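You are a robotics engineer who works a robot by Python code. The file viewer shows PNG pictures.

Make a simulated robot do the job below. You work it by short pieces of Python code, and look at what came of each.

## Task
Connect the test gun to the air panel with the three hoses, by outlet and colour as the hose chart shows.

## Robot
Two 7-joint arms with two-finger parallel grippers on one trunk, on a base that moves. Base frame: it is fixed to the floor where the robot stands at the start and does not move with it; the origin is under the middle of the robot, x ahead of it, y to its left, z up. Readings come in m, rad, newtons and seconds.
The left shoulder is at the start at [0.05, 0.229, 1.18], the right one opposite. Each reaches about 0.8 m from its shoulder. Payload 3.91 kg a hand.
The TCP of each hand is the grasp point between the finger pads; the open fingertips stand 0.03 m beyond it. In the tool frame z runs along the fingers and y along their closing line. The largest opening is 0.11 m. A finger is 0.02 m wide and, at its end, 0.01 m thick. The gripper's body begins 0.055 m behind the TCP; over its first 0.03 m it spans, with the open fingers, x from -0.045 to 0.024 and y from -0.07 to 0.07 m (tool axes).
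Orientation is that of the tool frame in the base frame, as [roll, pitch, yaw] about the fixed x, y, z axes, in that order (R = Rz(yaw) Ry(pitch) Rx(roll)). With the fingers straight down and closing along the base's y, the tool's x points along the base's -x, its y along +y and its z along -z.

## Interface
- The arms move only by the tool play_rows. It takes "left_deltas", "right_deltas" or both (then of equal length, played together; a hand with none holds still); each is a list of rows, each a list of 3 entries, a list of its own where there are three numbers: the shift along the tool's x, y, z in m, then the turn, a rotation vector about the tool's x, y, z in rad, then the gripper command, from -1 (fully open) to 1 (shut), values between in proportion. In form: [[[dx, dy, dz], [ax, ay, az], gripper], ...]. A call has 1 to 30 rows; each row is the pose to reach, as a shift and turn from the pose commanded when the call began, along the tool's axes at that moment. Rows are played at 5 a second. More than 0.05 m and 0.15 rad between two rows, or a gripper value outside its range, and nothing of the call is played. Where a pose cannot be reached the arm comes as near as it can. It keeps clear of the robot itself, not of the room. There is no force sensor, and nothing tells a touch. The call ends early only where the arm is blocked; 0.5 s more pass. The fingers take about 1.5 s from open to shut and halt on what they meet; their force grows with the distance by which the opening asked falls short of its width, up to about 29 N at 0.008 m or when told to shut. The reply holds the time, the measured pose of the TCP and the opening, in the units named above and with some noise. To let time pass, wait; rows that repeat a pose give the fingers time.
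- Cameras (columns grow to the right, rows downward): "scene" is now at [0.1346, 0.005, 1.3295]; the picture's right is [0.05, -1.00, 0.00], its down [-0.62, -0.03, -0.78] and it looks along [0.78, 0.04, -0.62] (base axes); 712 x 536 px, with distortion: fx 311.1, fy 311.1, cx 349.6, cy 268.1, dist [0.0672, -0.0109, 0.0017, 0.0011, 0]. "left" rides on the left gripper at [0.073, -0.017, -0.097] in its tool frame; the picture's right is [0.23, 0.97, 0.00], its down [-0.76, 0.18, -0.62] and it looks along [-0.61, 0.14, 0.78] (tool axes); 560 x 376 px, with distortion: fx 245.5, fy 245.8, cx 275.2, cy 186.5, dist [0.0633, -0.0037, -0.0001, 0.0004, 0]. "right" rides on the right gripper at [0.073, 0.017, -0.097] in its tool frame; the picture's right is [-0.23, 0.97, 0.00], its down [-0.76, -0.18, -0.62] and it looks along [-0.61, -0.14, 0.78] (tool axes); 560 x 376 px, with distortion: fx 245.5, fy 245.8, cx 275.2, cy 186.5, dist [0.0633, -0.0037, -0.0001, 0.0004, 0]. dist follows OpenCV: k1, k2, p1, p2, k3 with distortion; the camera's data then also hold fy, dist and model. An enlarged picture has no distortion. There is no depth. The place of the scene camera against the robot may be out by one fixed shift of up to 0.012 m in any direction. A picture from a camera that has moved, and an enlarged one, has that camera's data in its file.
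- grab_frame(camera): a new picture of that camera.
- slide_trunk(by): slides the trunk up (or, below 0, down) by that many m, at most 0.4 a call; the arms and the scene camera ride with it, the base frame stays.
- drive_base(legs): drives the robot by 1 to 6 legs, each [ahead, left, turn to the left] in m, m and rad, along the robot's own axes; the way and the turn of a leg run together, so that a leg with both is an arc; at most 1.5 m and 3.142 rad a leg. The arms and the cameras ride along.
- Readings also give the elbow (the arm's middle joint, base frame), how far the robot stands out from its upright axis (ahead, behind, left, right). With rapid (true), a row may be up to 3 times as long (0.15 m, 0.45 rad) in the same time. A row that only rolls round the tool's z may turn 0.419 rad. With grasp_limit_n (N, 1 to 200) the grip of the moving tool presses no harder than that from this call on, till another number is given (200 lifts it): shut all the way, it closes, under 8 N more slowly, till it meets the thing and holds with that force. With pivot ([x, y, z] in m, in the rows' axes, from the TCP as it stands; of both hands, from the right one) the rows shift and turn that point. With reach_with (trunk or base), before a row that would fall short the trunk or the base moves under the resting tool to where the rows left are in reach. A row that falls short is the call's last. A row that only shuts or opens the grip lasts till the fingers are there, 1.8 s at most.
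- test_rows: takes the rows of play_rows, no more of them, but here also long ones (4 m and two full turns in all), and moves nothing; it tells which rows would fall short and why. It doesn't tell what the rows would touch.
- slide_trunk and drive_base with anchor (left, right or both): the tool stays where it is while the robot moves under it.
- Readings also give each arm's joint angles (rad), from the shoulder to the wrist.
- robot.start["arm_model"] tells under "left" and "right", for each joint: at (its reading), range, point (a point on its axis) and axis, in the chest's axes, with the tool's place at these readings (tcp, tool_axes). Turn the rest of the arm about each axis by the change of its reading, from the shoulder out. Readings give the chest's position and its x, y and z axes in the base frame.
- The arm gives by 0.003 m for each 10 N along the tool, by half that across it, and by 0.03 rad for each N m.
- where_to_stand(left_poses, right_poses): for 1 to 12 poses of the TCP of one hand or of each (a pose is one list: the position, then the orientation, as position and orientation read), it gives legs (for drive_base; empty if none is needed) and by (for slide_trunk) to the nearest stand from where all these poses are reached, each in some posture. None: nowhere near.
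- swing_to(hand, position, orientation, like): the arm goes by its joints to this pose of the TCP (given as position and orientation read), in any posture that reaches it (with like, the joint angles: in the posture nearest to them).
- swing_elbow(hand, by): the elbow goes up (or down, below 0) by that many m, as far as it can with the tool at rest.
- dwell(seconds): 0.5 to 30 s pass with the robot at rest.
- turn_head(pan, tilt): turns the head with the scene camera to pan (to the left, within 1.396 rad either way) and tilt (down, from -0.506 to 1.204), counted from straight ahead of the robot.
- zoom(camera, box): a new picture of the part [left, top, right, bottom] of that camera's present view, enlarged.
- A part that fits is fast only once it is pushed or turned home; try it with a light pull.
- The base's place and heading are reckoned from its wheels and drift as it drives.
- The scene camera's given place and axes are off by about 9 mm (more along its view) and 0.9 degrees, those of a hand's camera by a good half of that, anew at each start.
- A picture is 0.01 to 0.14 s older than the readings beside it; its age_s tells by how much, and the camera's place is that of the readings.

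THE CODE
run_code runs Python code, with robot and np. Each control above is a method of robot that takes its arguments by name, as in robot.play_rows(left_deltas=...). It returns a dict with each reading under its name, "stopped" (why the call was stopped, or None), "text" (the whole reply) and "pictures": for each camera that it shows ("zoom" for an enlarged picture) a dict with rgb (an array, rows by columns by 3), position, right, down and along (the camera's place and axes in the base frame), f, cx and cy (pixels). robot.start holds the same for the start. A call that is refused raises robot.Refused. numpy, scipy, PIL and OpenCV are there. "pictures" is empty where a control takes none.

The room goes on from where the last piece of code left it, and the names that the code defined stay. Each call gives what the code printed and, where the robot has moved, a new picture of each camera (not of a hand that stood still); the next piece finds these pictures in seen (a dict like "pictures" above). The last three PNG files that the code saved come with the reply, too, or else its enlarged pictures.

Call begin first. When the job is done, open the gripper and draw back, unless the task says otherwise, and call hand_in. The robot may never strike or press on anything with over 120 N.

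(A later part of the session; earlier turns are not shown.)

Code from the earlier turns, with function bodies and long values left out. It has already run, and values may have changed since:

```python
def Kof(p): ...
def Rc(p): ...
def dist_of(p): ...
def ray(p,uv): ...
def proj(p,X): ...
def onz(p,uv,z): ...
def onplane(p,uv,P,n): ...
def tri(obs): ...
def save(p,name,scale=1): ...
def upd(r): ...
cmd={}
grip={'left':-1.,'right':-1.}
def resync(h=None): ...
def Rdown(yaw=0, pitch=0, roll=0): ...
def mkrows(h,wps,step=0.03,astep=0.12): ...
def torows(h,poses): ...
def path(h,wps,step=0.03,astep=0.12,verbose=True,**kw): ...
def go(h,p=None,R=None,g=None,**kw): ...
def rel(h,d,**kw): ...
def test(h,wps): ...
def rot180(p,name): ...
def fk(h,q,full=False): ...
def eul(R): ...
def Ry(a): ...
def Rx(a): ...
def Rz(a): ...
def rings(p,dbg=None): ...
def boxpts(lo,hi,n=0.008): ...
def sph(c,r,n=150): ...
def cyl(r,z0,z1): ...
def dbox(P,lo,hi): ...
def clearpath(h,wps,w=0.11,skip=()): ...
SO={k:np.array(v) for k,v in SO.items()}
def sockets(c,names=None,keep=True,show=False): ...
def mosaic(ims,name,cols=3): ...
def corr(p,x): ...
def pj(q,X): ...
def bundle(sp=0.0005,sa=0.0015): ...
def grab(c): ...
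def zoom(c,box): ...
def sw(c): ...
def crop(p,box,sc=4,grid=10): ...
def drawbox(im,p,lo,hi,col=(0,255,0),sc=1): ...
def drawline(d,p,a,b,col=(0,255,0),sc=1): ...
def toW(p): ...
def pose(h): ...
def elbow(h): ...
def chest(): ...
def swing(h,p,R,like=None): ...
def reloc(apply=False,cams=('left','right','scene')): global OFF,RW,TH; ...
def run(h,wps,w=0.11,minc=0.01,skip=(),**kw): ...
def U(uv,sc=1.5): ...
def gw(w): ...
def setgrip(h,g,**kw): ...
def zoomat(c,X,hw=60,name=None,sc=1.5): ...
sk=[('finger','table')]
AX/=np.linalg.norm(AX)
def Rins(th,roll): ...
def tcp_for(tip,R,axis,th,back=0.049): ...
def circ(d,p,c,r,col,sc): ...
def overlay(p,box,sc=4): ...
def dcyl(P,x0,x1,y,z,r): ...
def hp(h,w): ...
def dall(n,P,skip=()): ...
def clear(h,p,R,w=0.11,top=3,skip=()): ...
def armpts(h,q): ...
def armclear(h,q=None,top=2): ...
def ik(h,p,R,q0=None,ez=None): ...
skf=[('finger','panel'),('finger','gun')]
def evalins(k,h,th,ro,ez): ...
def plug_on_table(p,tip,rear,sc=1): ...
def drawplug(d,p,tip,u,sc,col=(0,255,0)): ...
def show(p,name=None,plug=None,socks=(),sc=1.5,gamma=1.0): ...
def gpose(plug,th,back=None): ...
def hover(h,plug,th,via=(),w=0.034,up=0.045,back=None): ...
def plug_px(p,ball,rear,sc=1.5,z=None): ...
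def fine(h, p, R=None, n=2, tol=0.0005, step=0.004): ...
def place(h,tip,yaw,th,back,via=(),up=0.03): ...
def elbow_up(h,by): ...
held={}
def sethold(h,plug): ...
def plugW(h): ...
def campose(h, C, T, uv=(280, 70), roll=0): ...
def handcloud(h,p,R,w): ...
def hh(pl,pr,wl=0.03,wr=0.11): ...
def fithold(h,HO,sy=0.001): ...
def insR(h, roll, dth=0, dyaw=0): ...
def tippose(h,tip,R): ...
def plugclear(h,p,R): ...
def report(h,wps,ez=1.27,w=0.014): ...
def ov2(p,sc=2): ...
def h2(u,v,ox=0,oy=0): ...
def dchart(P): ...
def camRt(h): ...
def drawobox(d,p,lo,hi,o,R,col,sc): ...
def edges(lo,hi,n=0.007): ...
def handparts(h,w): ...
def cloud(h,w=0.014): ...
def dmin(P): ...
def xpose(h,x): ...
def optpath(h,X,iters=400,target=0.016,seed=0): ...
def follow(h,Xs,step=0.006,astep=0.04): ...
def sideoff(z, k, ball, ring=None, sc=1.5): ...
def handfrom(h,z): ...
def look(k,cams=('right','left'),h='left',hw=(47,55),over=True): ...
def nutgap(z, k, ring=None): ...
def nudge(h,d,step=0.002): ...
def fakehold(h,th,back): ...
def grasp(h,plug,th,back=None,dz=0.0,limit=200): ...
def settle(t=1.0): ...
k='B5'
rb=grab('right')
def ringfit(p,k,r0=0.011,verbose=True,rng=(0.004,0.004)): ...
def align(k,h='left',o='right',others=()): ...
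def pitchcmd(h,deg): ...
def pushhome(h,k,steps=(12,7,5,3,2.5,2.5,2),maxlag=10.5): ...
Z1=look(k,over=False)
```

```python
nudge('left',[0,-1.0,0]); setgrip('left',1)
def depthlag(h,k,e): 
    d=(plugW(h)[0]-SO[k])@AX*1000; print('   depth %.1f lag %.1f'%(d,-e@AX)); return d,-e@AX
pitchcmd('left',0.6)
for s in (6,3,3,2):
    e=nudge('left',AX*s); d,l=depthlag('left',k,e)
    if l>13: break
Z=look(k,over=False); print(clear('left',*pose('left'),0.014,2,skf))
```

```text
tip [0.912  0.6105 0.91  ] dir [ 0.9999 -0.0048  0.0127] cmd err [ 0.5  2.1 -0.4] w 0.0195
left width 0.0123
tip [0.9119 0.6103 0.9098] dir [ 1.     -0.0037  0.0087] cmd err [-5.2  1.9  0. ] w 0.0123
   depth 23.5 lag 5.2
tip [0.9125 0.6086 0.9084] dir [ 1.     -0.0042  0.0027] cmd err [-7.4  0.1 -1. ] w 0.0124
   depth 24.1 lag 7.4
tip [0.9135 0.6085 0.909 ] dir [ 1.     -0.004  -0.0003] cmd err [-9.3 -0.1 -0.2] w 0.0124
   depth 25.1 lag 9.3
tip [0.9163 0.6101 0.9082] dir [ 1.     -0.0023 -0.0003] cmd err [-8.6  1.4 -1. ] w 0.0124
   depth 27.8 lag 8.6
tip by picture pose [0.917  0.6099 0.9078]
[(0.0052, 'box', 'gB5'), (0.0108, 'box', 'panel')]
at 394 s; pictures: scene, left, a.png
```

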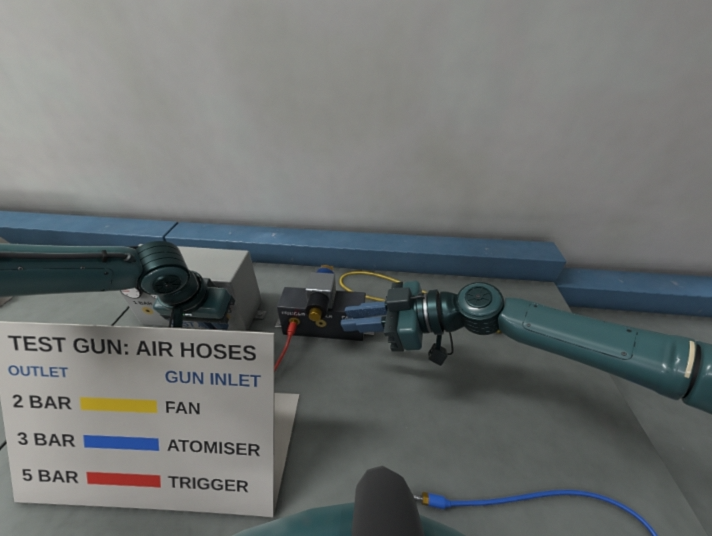

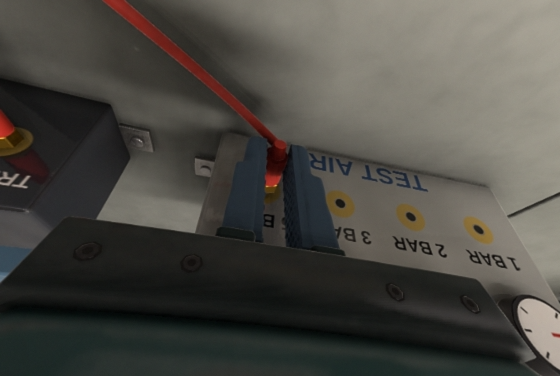

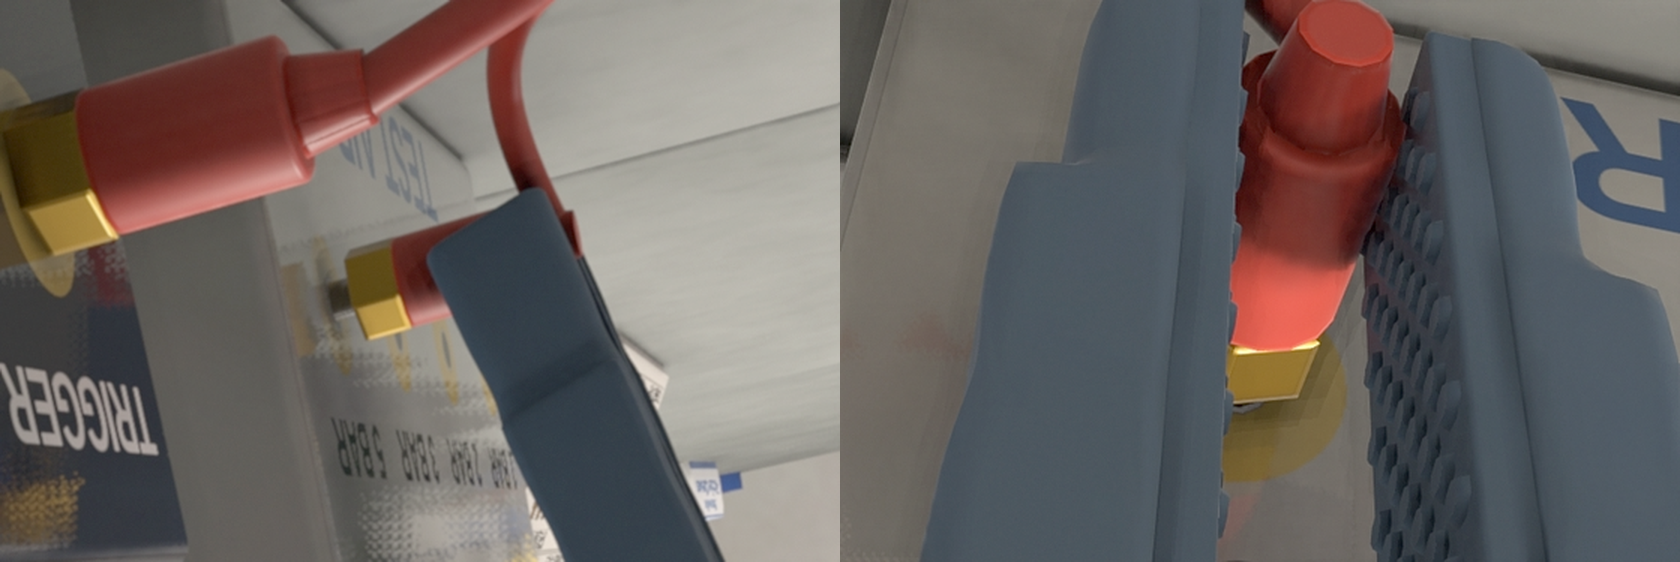

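```python
for s in (3,2,2):
    e=nudge('left',AX*s); d,l=depthlag('left',k,e)
    if l>12: break
Z=look(k,over=False); print(clear('left',*pose('left'),0.014,2,skf))
```

```text
tip [0.9176 0.6089 0.9087] dir [ 1.     -0.0048  0.0017] cmd err [-10.4   0.5  -0.6] w 0.0124
   depth 29.1 lag 10.4
tip [0.9203 0.61   0.9083] dir [ 1.     -0.0038 -0.0013] cmd err [-9.5  1.6 -0.8] w 0.0124
   depth 31.9 lag 9.5
tip [0.9205 0.61   0.908 ] dir [ 1.     -0.004  -0.0053] cmd err [-11.3   1.5  -0.9] w 0.0124
   depth 32.0 lag 11.3
tip by picture pose [0.9198 0.6095 0.9087]
[(0.0051, 'box', 'gB5'), (0.0061, 'box', 'panel')]
at 398 s; pictures: scene, left, a.png
```

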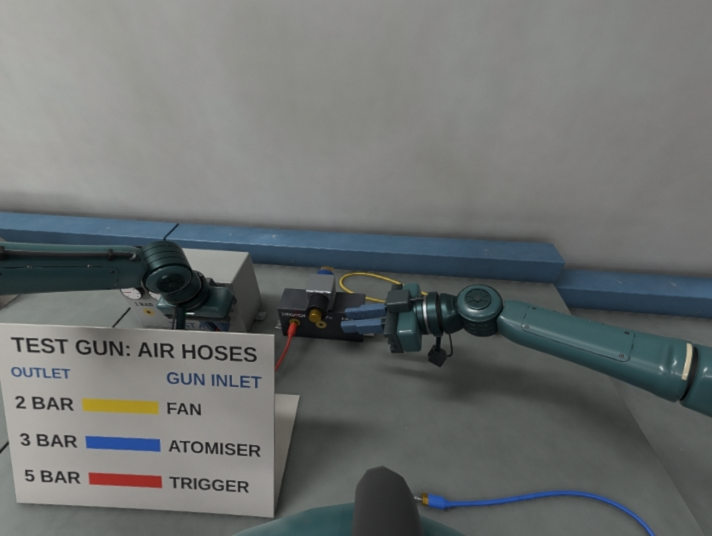

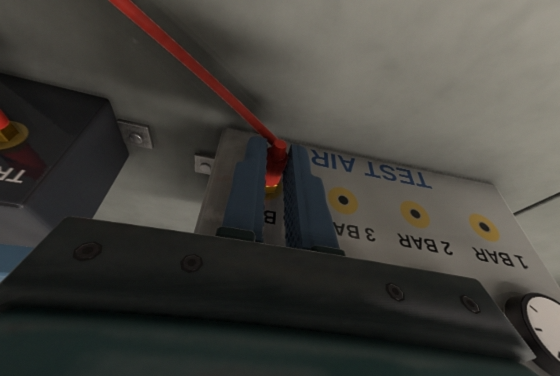

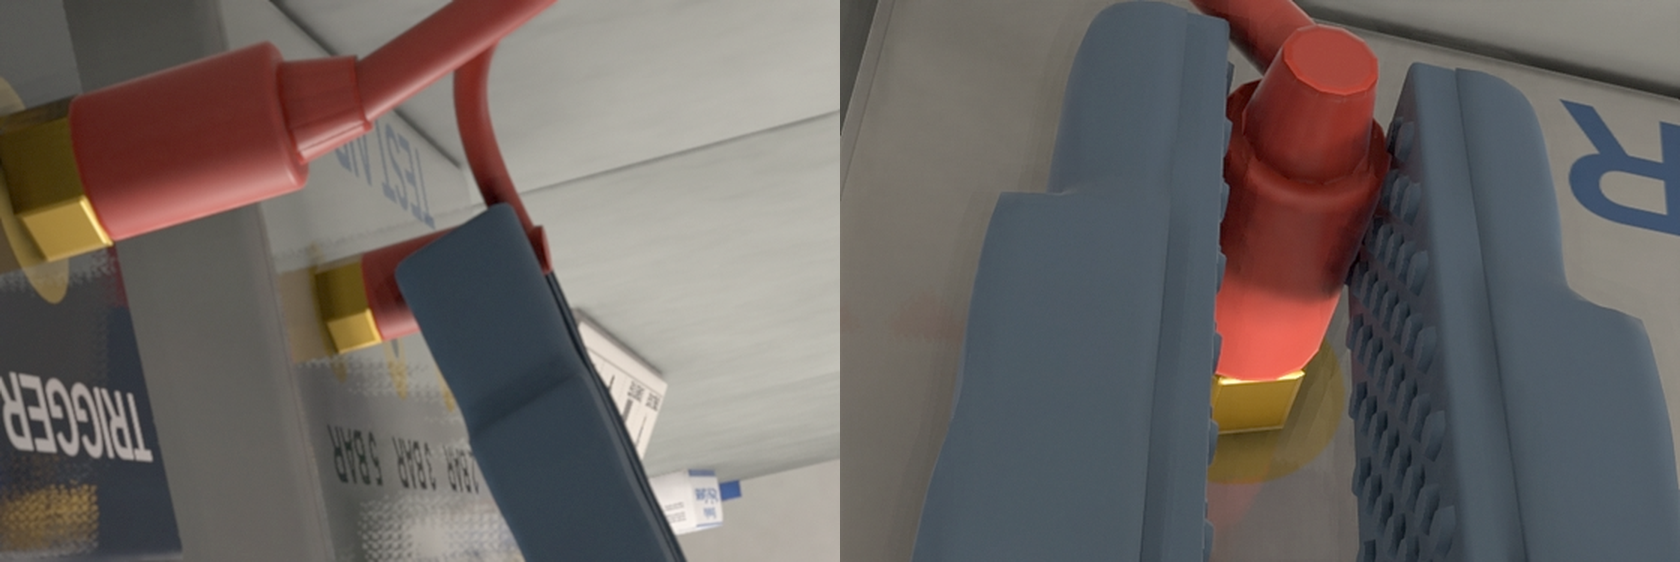

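```python
nudge('left',-AX*11); nudge('left',-AX*3); z1=zoomat('right',SO[k]-AX*0.015,47); nudge('left',AX*3.3)
setgrip('left',gw(0.024)); z2=zoomat('right',SO[k]-AX*0.015,47)
mosaic([show(z1,gamma=0.7),show(z2,gamma=0.7)],'a.png')
def exitpanel(h='left',roll=0):
    p,R=cmd[h]
    best=None
    for a in (-0.006,-0.01,-0.014):
      for b in (-0.012,-0.018,-0.024):
        for t1 in (16,13,10):
          for t2 in (8,3,-2):
            wp=[(p+[a,0,0.014],Rins(t1,roll)),(p+[b,0,0.05],Rins(t2,roll)),(p+[b,0,0.19],Rins(0,0))]
            c=np.array([clear(h,pp,RR,0.024,1,skf)[0][0] for pp,RR,g in mkrows(h,wp,0.015,0.1)[:8]]); s=np.minimum(c,0.02).sum()+3*c.min()
            if best is None or s>best[0]: best=(s,wp,(a,b,t1,t2),c)
    print(best[2],best[3]); return best[1]
wp=exitpanel()
```

```text
tip [0.9205 0.6099 0.9091] dir [ 0.9999 -0.0062  0.0157] cmd err [-0.8  1.6 -1.1] w 0.0124
tip [0.9205 0.6099 0.9097] dir [ 0.9997 -0.0062  0.0227] cmd err [ 2.   1.6 -1. ] w 0.0124
tip [0.9205 0.61   0.9097] dir [ 0.9998 -0.0038  0.0207] cmd err [-1.2  1.5 -0.9] w 0.0124
left width 0.0238
(-0.014, -0.012, 16, 3) [0.0136 0.0211 0.0221 0.0229 0.0218 0.0232 0.0232 0.0235]
at 404 s; pictures: scene, left, a.png
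```

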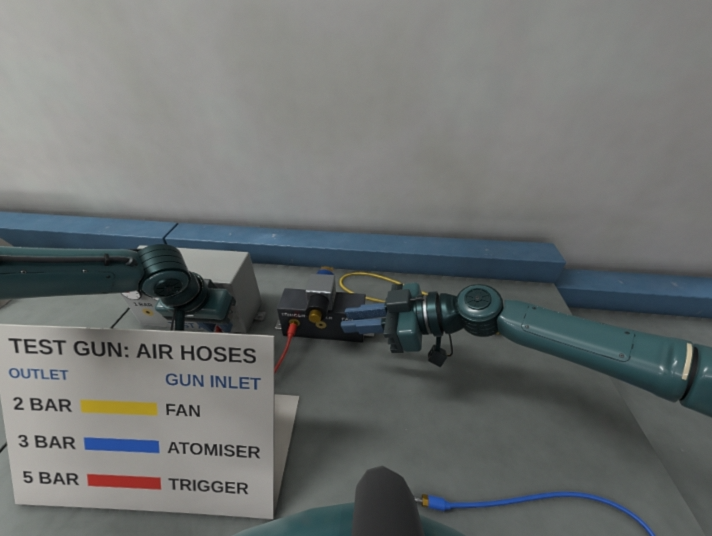

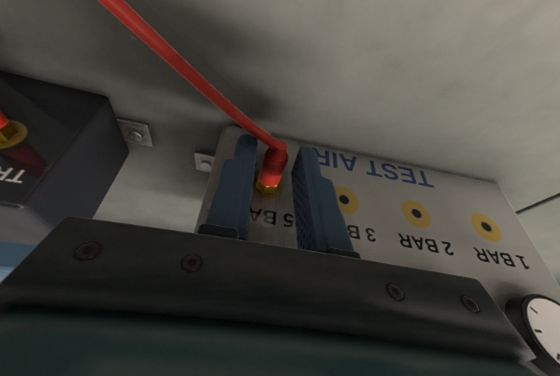

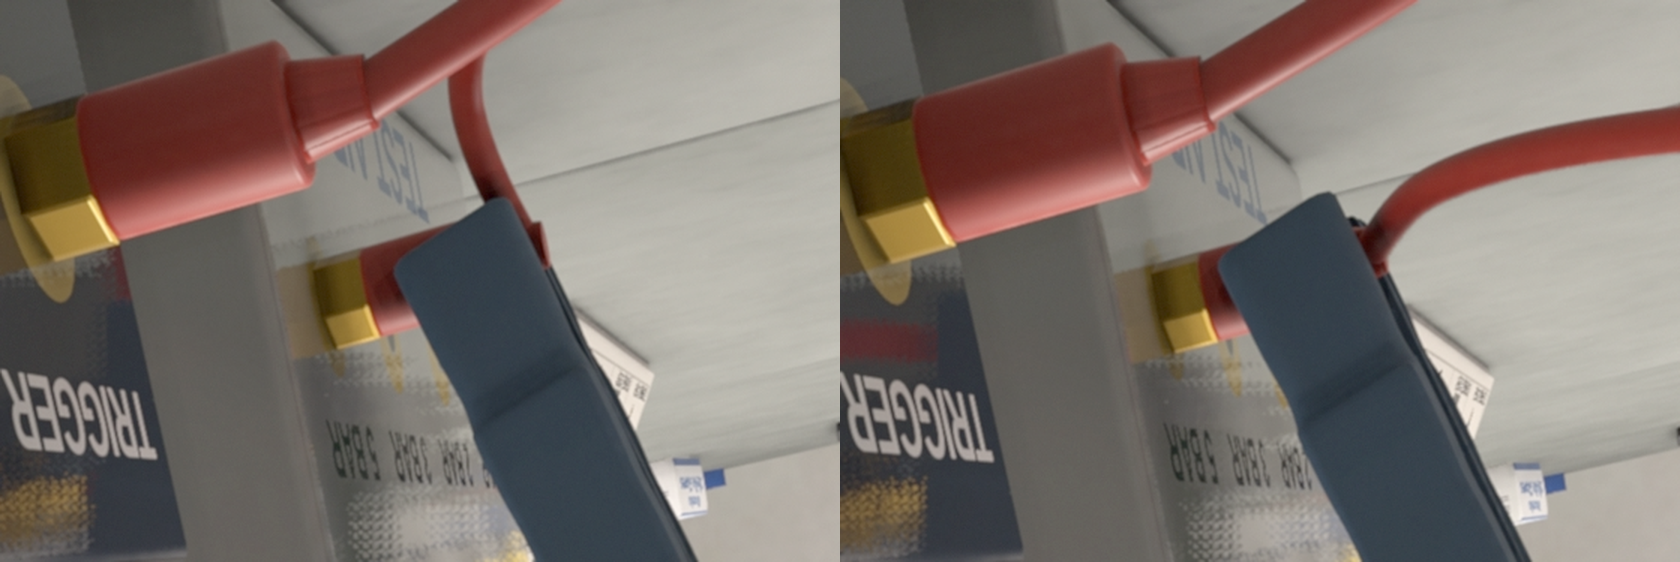

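```python
run('left',wp,w=0.024,skip=skf,step=0.008,astep=0.04,minc=0.008); settle(0.5); ra=grab('right'); la=grab('left')
run('left',[([0.80,0.66,1.2],Rdown(0,0))],w=0.024)
run('right',[([0.78,0.15,1.02],cmd['right'][1]),([0.64,0.22,1.0],Rdown(85,10))],w=0.02); settle(0.5)
zb=zoomat('right',[0.61,0.24,0.868],100,'b.png')
mosaic([ra['rgb'][::-1,::-1],la['rgb'][::-1,::-1]],'a.png')
```

```text
clear ((0.0136, 'box', 'panel'), 0) every row is in reach
left at [0.8445 0.6096 1.1235] err [ 0.0006  0.0008 -0.0008] aerr 0.003 w 0.0238 t 410.2
clear ((0.0998, 'finger', 'panel'), 0) every row is in reach
left at [0.8001 0.6613 1.1992] err [ 0.0001  0.0013 -0.0008] aerr 0.006 w 0.0238 t 412.0
clear ((0.0436, 'finger', 'gun'), 0) every row is in reach
right at [0.6396 0.2204 0.999 ] err [-0.0004  0.0004 -0.001 ] aerr 0.003 w 0.0197 t 415.6
at 416 s; pictures: scene, right, left, b.png, a.png
```

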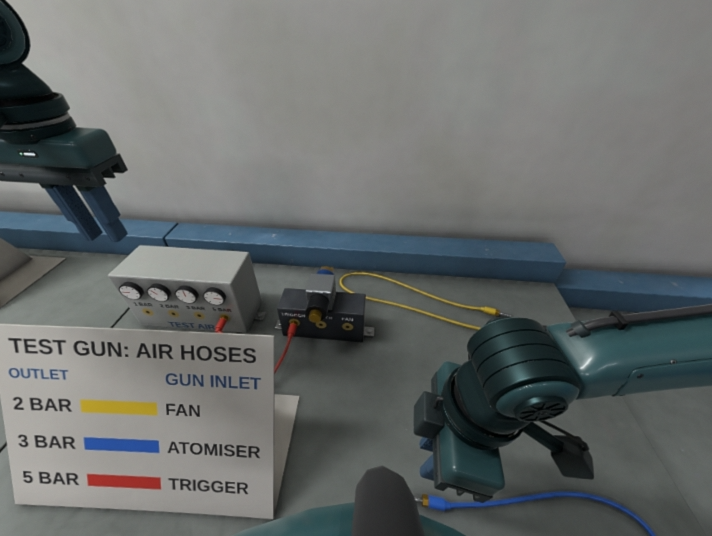

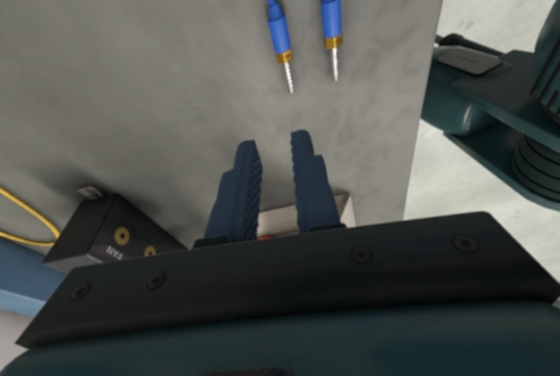

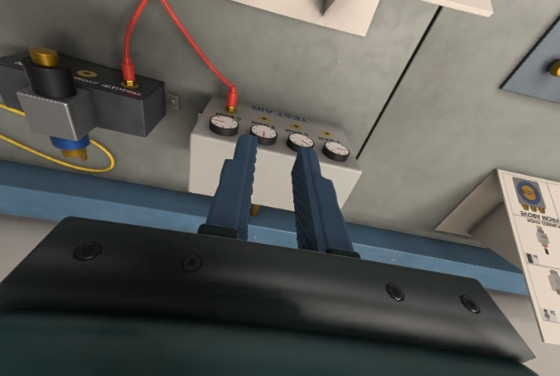

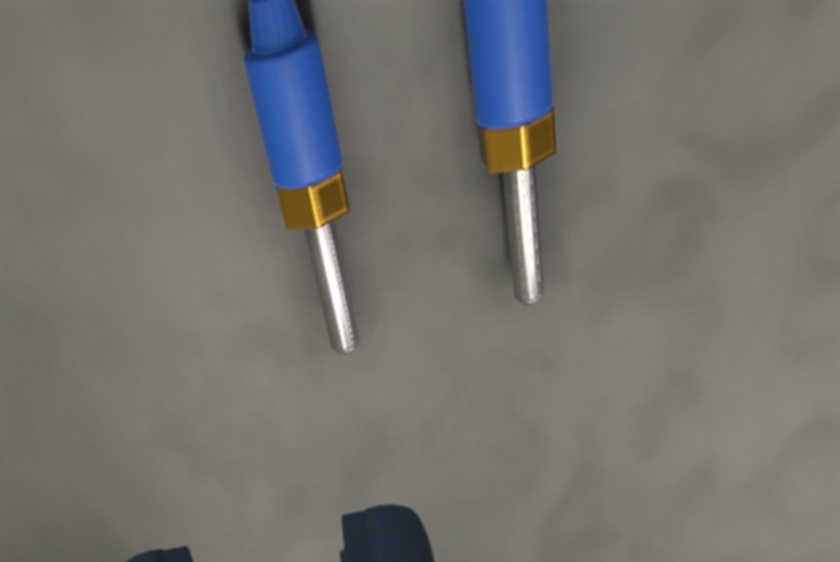

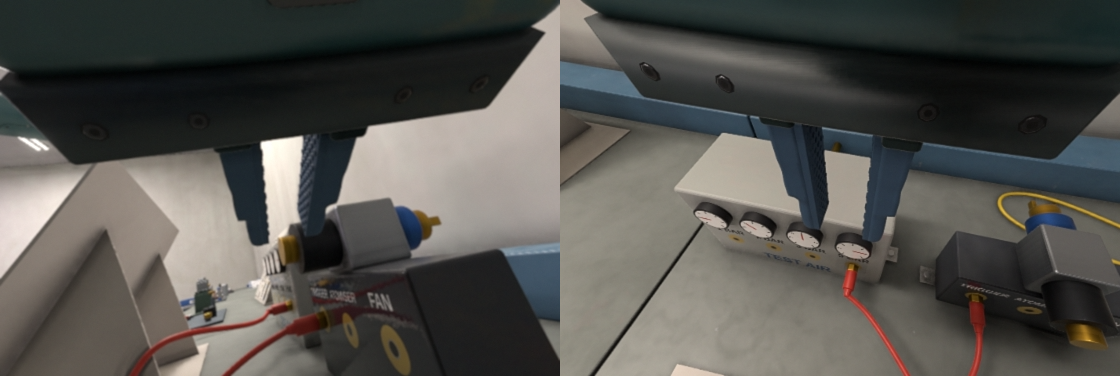

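```python
b1=plug_px(zb,(343,340),(282,45))
z=hover('right',b1,10,w=0.028,back=0.049)
```

```text
tip [0.63   0.2515 0.8675] len 0.0571 (0.057) yaw 86.7
right width 0.0274
clear ((0.0455, 'finger', 'table'), 5) every row is in reach
right at [0.6262 0.1986 0.9373] err [-0.0007  0.0004 -0.0005] aerr 0.003 w 0.0274 t 418.2
arm [(0.2324, 'wj', 'table'), (0.2359, 'wj', 'chart')] q [1.356, 0.737, -1.939, 2.354, 1.049, -1.164, 0.199] elbow [ 0.6418 -0.122   1.2032]
at 419 s; pictures: scene, right, a.png
```

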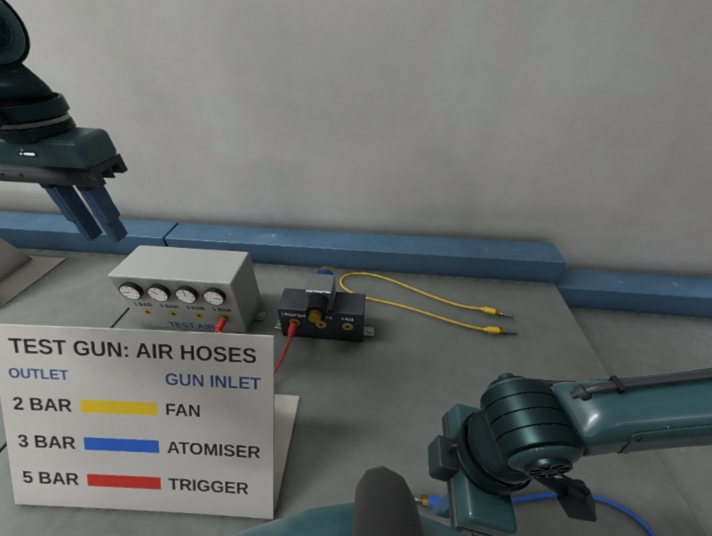

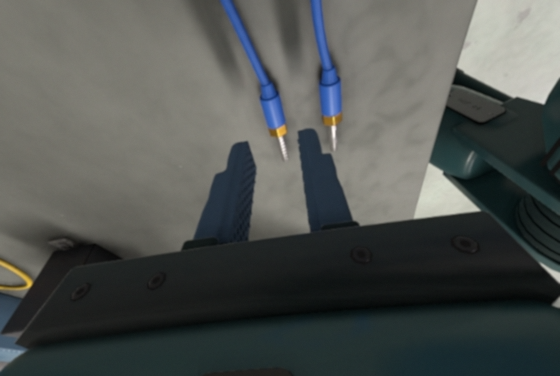

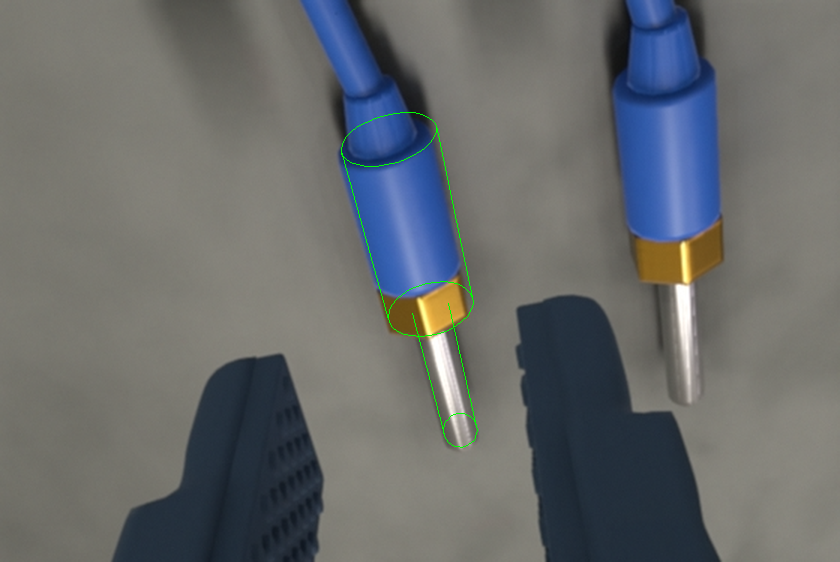

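```python
z=grasp('right',b1,10,back=0.049)
z=place('right',[0.835,0.275],35,10,0.049)
run('right',[([0.76,0.15,1.02],Rdown(25,10)),([0.70,-0.08,1.05],Rdown(50,25))],w=0.03); settle(0.5)
zs=zoomat('scene',[0.8,0.26,0.869],60,'b.png',1)
```

```text
right at [0.6258 0.1979 0.8926] err [-0.0011 -0.0003 -0.0002] aerr 0.003 w 0.0274 t 421.4
tcp [0.6262 0.1981 0.8929] want [0.6269 0.1981 0.8928] [(0.1876, 'wj', 'table')]
right width 0.0138
(array([-0.0483, -0.    ,  0.0342]), array([-0.9848, -0.    ,  0.1736]))
clear ((0.0828, 'body', 'table'), 21) every row is in reach
right at [0.7913 0.2448 0.8926] err [ 0.0001  0.0004 -0.0012] aerr 0.004 w 0.0138 t 427.9
right width 0.0297
right at [0.7909 0.2442 0.9379] err [-0.0003 -0.0002 -0.0009] aerr 0.004 w 0.0297 t 430.5
clear ((0.0539, 'finger', 'table'), 0) every row is in reach
right at [ 0.6989 -0.0796  1.0511] err [-0.0011  0.0004  0.0011] aerr 0.005 w 0.0297 t 434.3
at 435 s; pictures: scene, right, a.png, b.png
```

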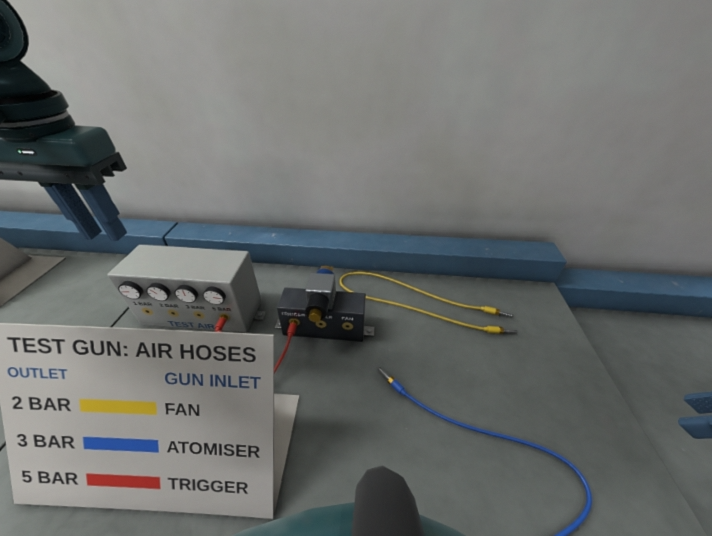

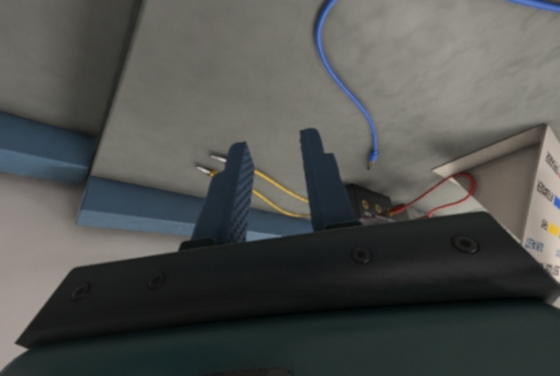

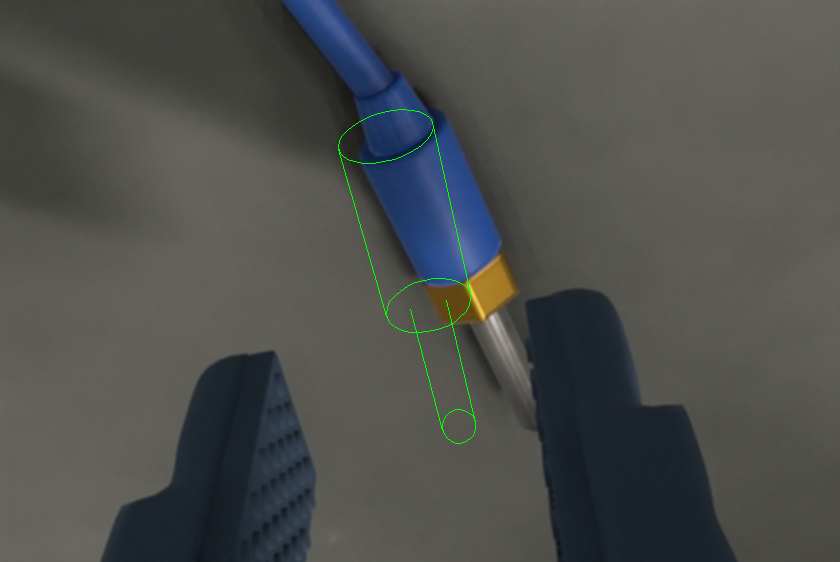

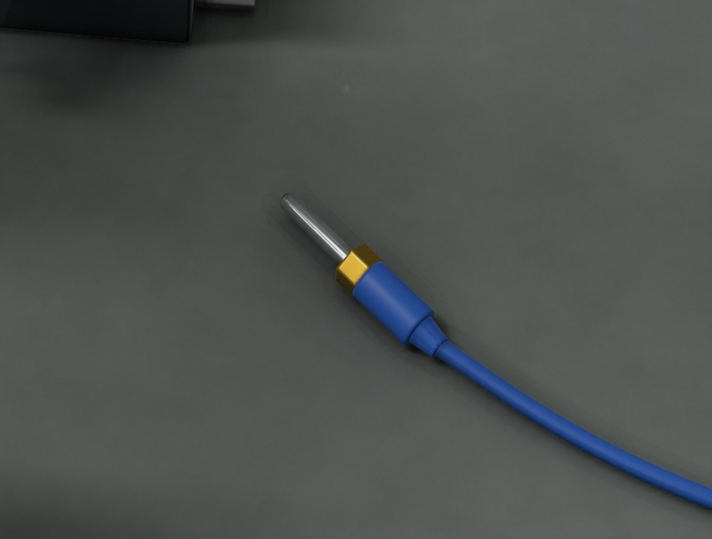

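```python
b1=plug_px(zs,(290,202),(419,329),sc=1)
z=hover('left',b1,16,via=[([0.81,0.48,1.18],Rdown(15,10)),([0.79,0.28,1.10],Rdown(40,15))])
```

```text
tip [0.8265 0.2851 0.8675] len 0.0571 (0.057) yaw 45.4
left width 0.0337
clear ((0.0455, 'finger', 'table'), 48) every row is in reach
left at [0.7815 0.2377 0.9382] err [ 0.0009 -0.0008  0.0001] aerr 0.002 w 0.0337 t 440.7
arm [(0.101, 'elb', 'chart'), (0.1011, 'fore', 'chart')] q [1.658, -0.173, -2.133, 1.426, 1.548, -1.216, 2.41] elbow [0.7151 0.458  1.2759]
at 441 s; pictures: scene, left, a.png
```

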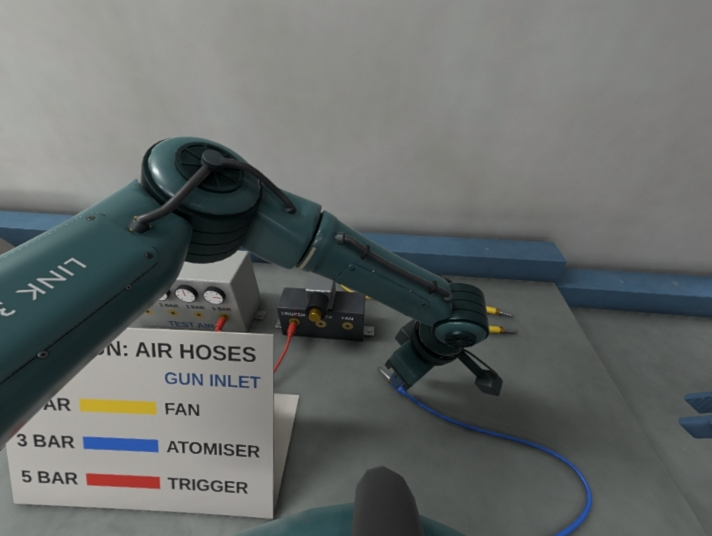

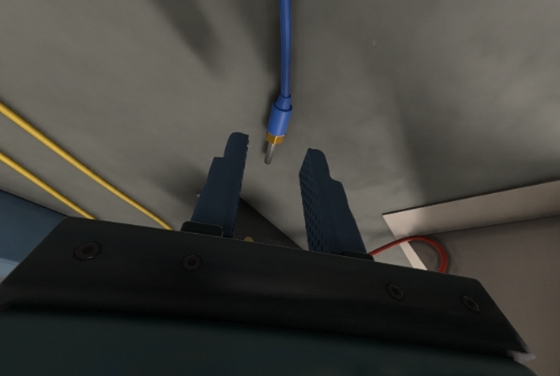

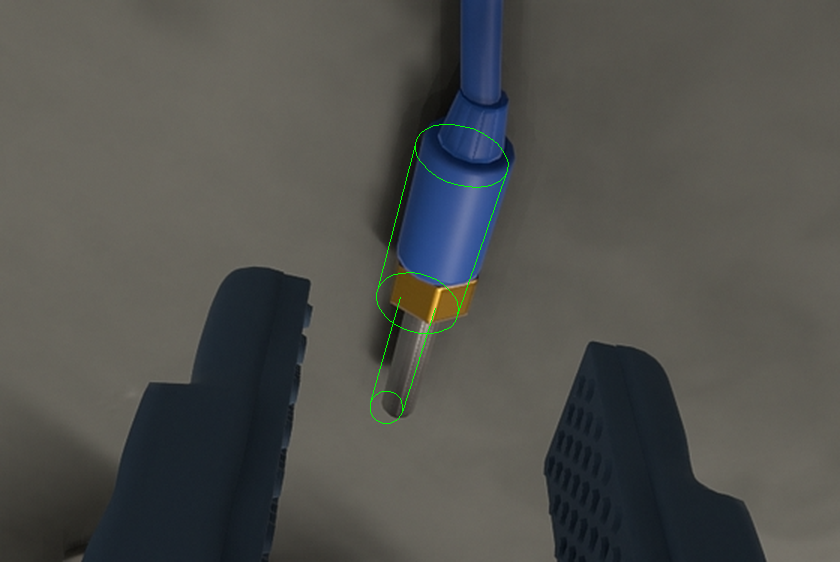

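```python
b1=plug_px(z,(397,403),(470,152))
z=grasp('left',b1,16,dz=-0.0005)
XA=np.array([[0.825,0.285,0.92,0,0,45],[0.83,0.35,1.0,0,-8,30],[0.835,0.42,1.03,0,-16,15]])
print(clearpath('left',[xpose('left',x) for x in XA],0.014,sk))
upd(robot.turn_head(pan=-0.1,tilt=0.85))
follow('left',XA,step=0.012,astep=0.08)
```

```text
tip [0.8243 0.2854 0.8675] len 0.0562 (0.057) yaw 46.1
left at [0.7787 0.2378 0.8915] err [-0.0003 -0.0005 -0.0011] aerr 0.004 w 0.0335 t 443.8
tcp [0.7787 0.2378 0.8915] want [0.779  0.2384 0.8926] [(0.0498, 'elb', 'chart')]
left width 0.0126
(array([-0.0559,  0.    ,  0.0421]), array([-0.9613, -0.    ,  0.2756]))
((0.0168, 'body', 'chart'), 19)
tip [0.8267 0.2858 0.9183] want [0.825 0.285 0.92 ] [(0.0506, 'finger', 'table')] [(0.0813, 'elb', 'chart')] elb [0.7176 0.476  1.2559]
tip [0.83   0.349  0.9987] want [0.83 0.35 1.  ] [(0.0506, 'body', 'chart')] [(0.1279, 'fore', 'chart')] elb [0.7132 0.5867 1.3164]
tip [0.836  0.4194 1.0269] want [0.835 0.42  1.03 ] [(0.038, 'body', 'chart')] [(0.1397, 'wj', 'chart')] elb [0.6733 0.6817 1.3179]
at 454 s; pictures: scene, left, a.png
```

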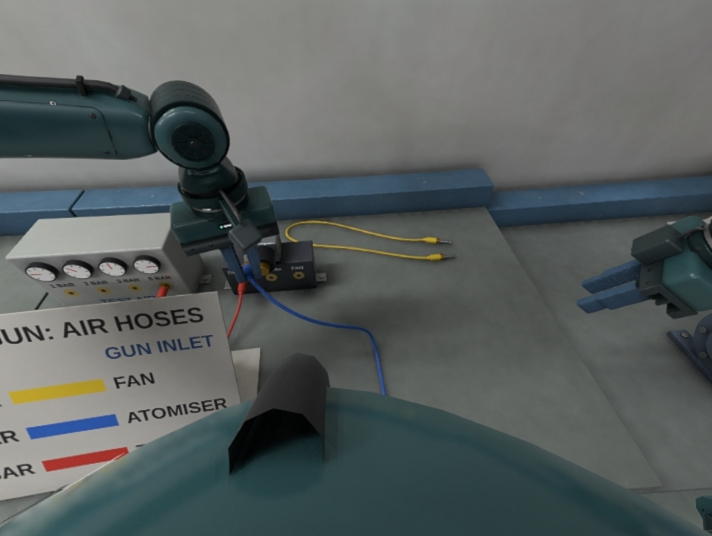

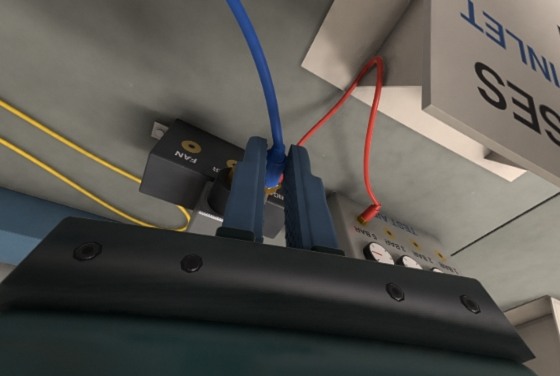

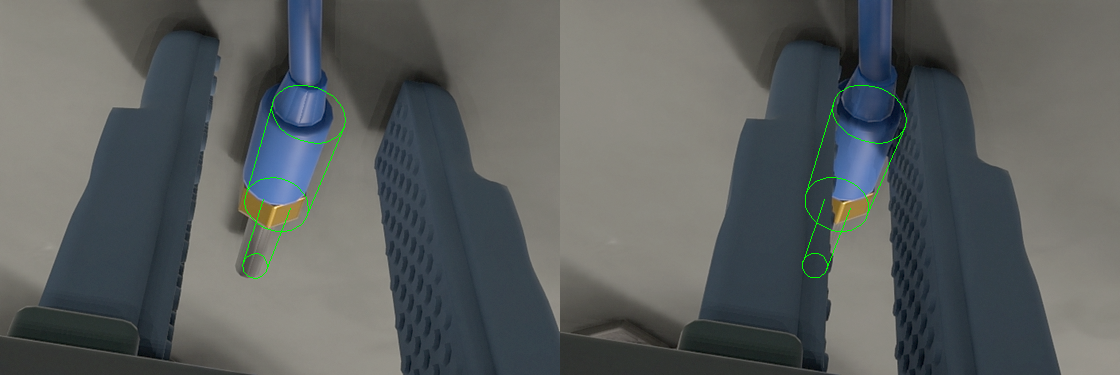

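```python
upd(robot.turn_head(pan=0.1,tilt=0.7))
setgrip('right',-1)
run('right',[([0.60,0.08,1.08],Rdown(90,0))]); settle(0.5)
rb=grab('right'); show(rb,'a.png',sc=2)
```

```text
right width 0.11
clear ((0.1588, 'finger', 'table'), 0) right hand would fall short: row 2, 3 (row 2: joint 4 at its end (1 is at the shoulder); short by 0.007 m and 0.035 rad; the last pose is in reach with the trunk moved by -0.15 m; with reach_with the robot looks for a place from which the rows are in reach)
Traceback (most recent call last):
  File "code102", line 4, in <module>
    run('right',[([0.60,0.08,1.08],Rdown(90,0))]); settle(0.5)
    ~~~^^^^^^^^^^^^^^^^^^^^^^^^^^^^^^^^^^^^^^^^^^
  File "code34", line 6, in run
    if c[0][0]<minc or 'every row' not in t: raise RuntimeError('not run')
                                             ^^^^^^^^^^^^^^^^^^^^^^^^^^^^^
RuntimeError: not run
at 457 s; pictures: scene, right
```

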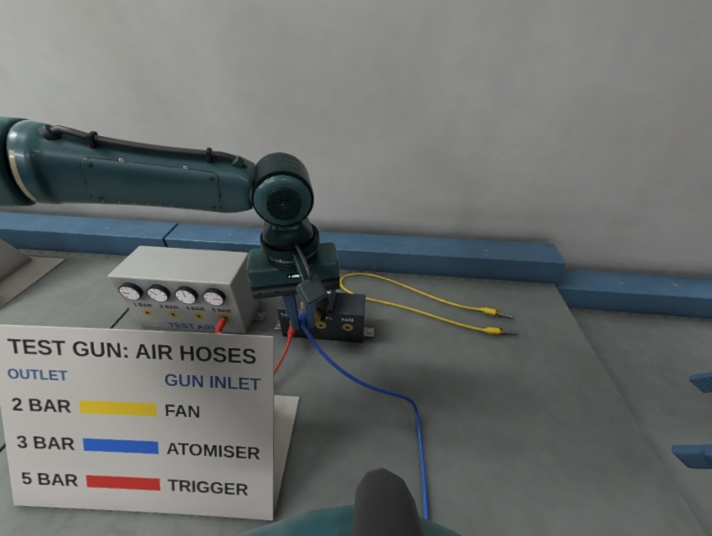

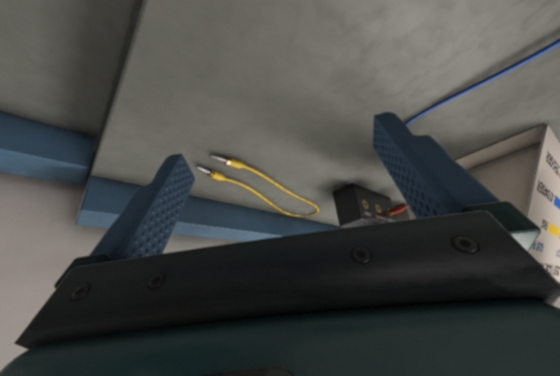

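```python
run('right',[([0.66,0.05,1.0],Rdown(110,10))]); settle(0.5)
rb=grab('right'); show(rb,'a.png',sc=2)
```

```text
clear ((0.1077, 'finger', 'table'), 17) every row is in reach
right at [0.6603 0.0501 1.    ] err [0.0003 0.0001 0.    ] aerr 0.002 w 0.11 t 459.5
at 460 s; pictures: scene, right, a.png
```

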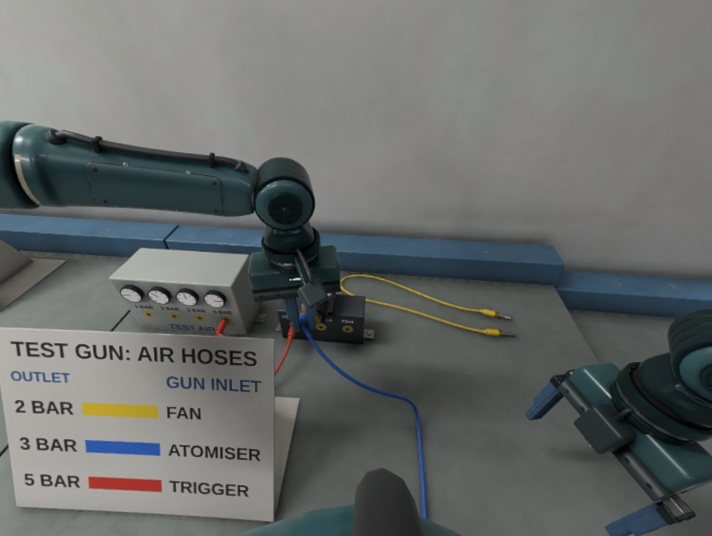

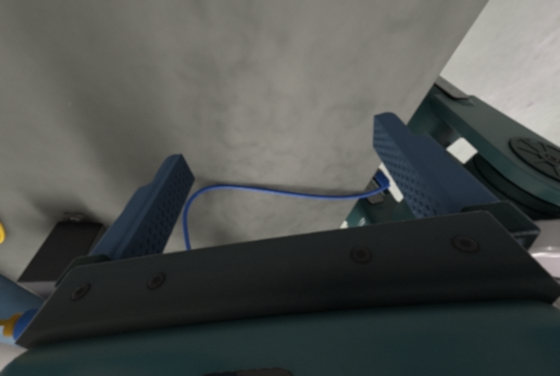

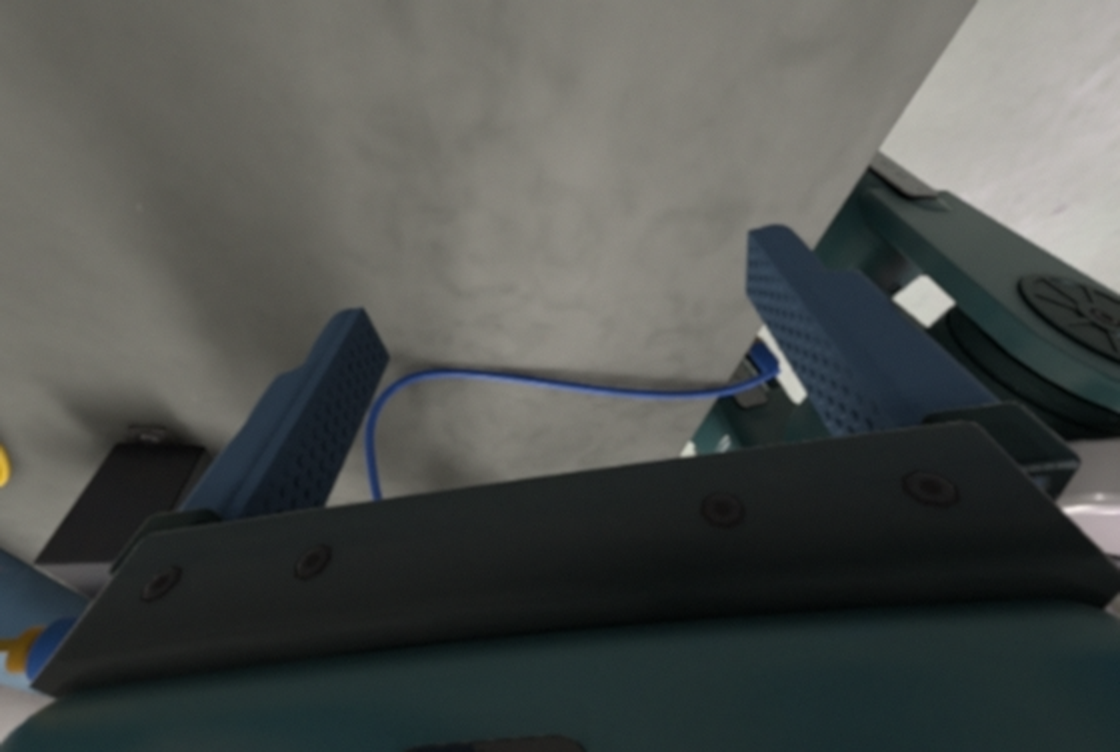

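```python
run('right',[([0.68,0.02,0.99],Rdown(115,28))]); settle(0.5)
XL=np.array([[0.85,0.34,1.12,0,0,15],[0.89,0.31,1.28,0,20,10],[0.92,0.30,1.38,0,30,5]])
print(clearpath('left',[xpose('left',x) for x in XL],0.014,sk)); test('left',[xpose('left',x) for x in XL]+[xpose('left',[0.97,0.28,1.5,0,40,0])])
ims=[grab('right')]
for x in XL:
    follow('left',[x],step=0.012,astep=0.06); ims.append(grab('right'))
mosaic([i['rgb'][::-1,::-1] for i in ims],'a.png',2)
```

```text
clear ((0.0978, 'finger', 'table'), 5) every row is in reach
right at [0.68   0.0196 0.9904] err [ 0.     -0.0004  0.0004] aerr 0.003 w 0.11 t 461.1
((0.0449, 'body', 'chart'), 0)
every row is in reach
tip [0.8505 0.3406 1.1195] want [0.85 0.34 1.12] [(0.1046, 'finger', 'chart')] [(0.2192, 'fore', 'chart')] elb [0.694  0.6024 1.3776]
tip [0.8907 0.3089 1.2784] want [0.89 0.31 1.28] [(0.2195, 'finger', 'chart')] [(0.2886, 'elb', 'chart')] elb [0.6633 0.5756 1.4444]
tip [0.9208 0.3016 1.3776] want [0.92 0.3  1.38] [(0.2783, 'finger', 'wall')] [(0.3142, 'elb', 'chart')] elb [0.642  0.5764 1.4682]
at 470 s; pictures: scene, right, left, a.png
```

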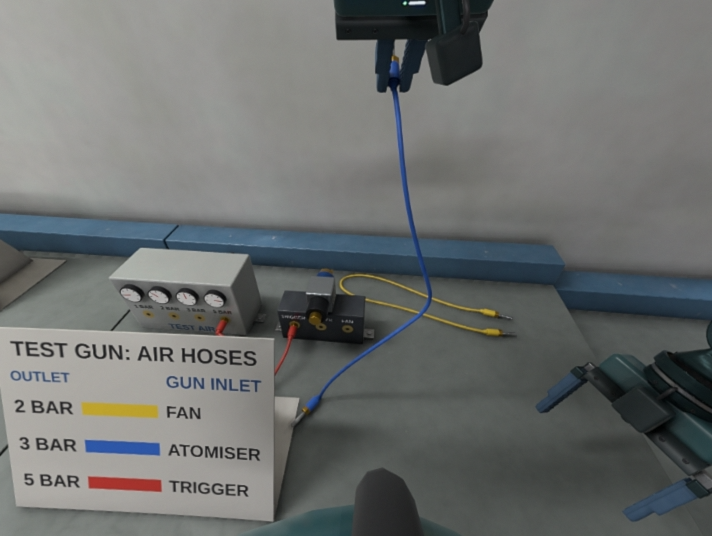

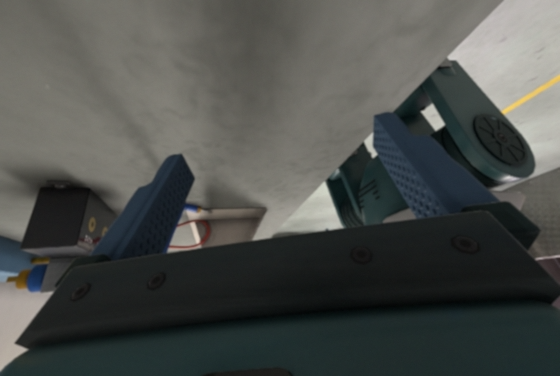

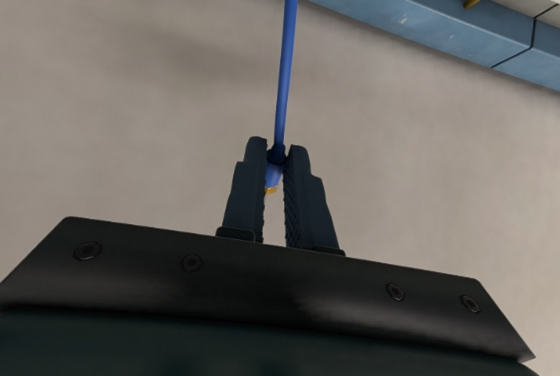

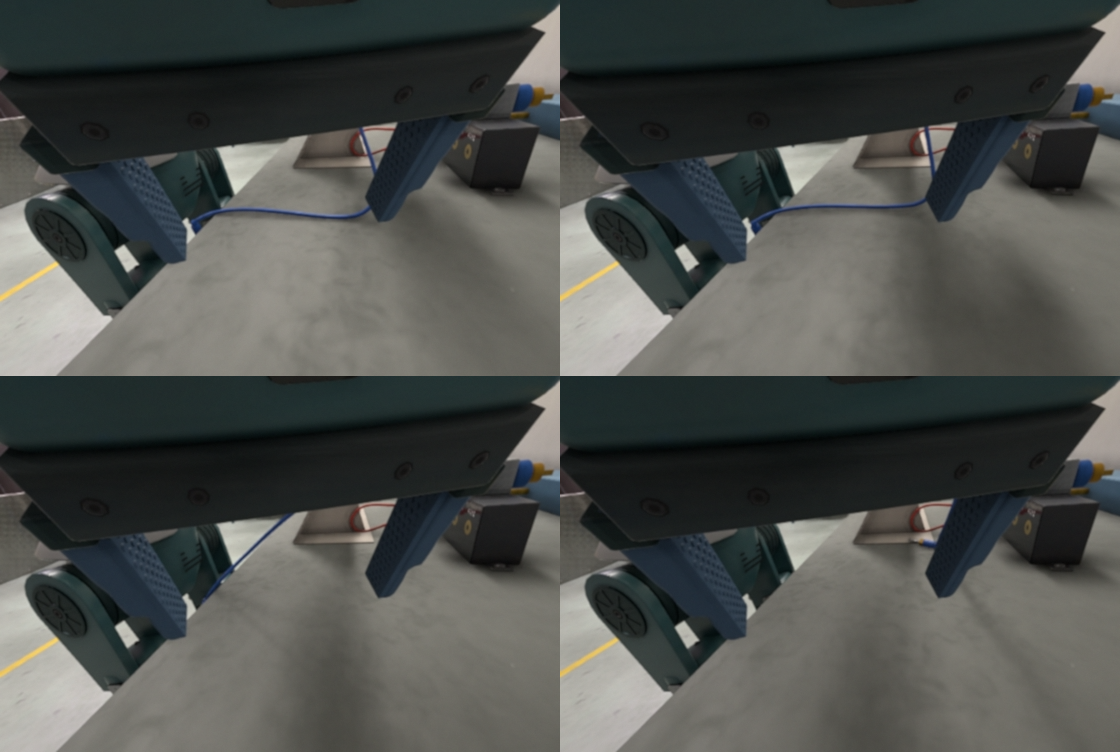

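```python
run('right',[([0.68,-0.2,1.05],Rdown(70,28))])
XL=np.array([[0.92,0.22,1.44,0,35,-15],[0.90,0.08,1.42,0,35,-35]])
test('left',[xpose('left',x) for x in XL])
run('left',[xpose('left',x) for x in XL],w=0.014,step=0.012,astep=0.06); settle(1.5)
```

```text
clear ((0.1008, 'finger', 'table'), 0) every row is in reach
right at [ 0.6802 -0.2007  1.049 ] err [ 0.0002 -0.0007 -0.001 ] aerr 0.006 w 0.11 t 474.8
every row is in reach
clear ((0.2724, 'finger', 'wall'), 6) every row is in reach
left at [0.8432 0.1203 1.4025] err [-0.0014  0.001  -0.0006] aerr 0.006 w 0.0126 t 479.3
at 481 s; pictures: scene, right, left
```

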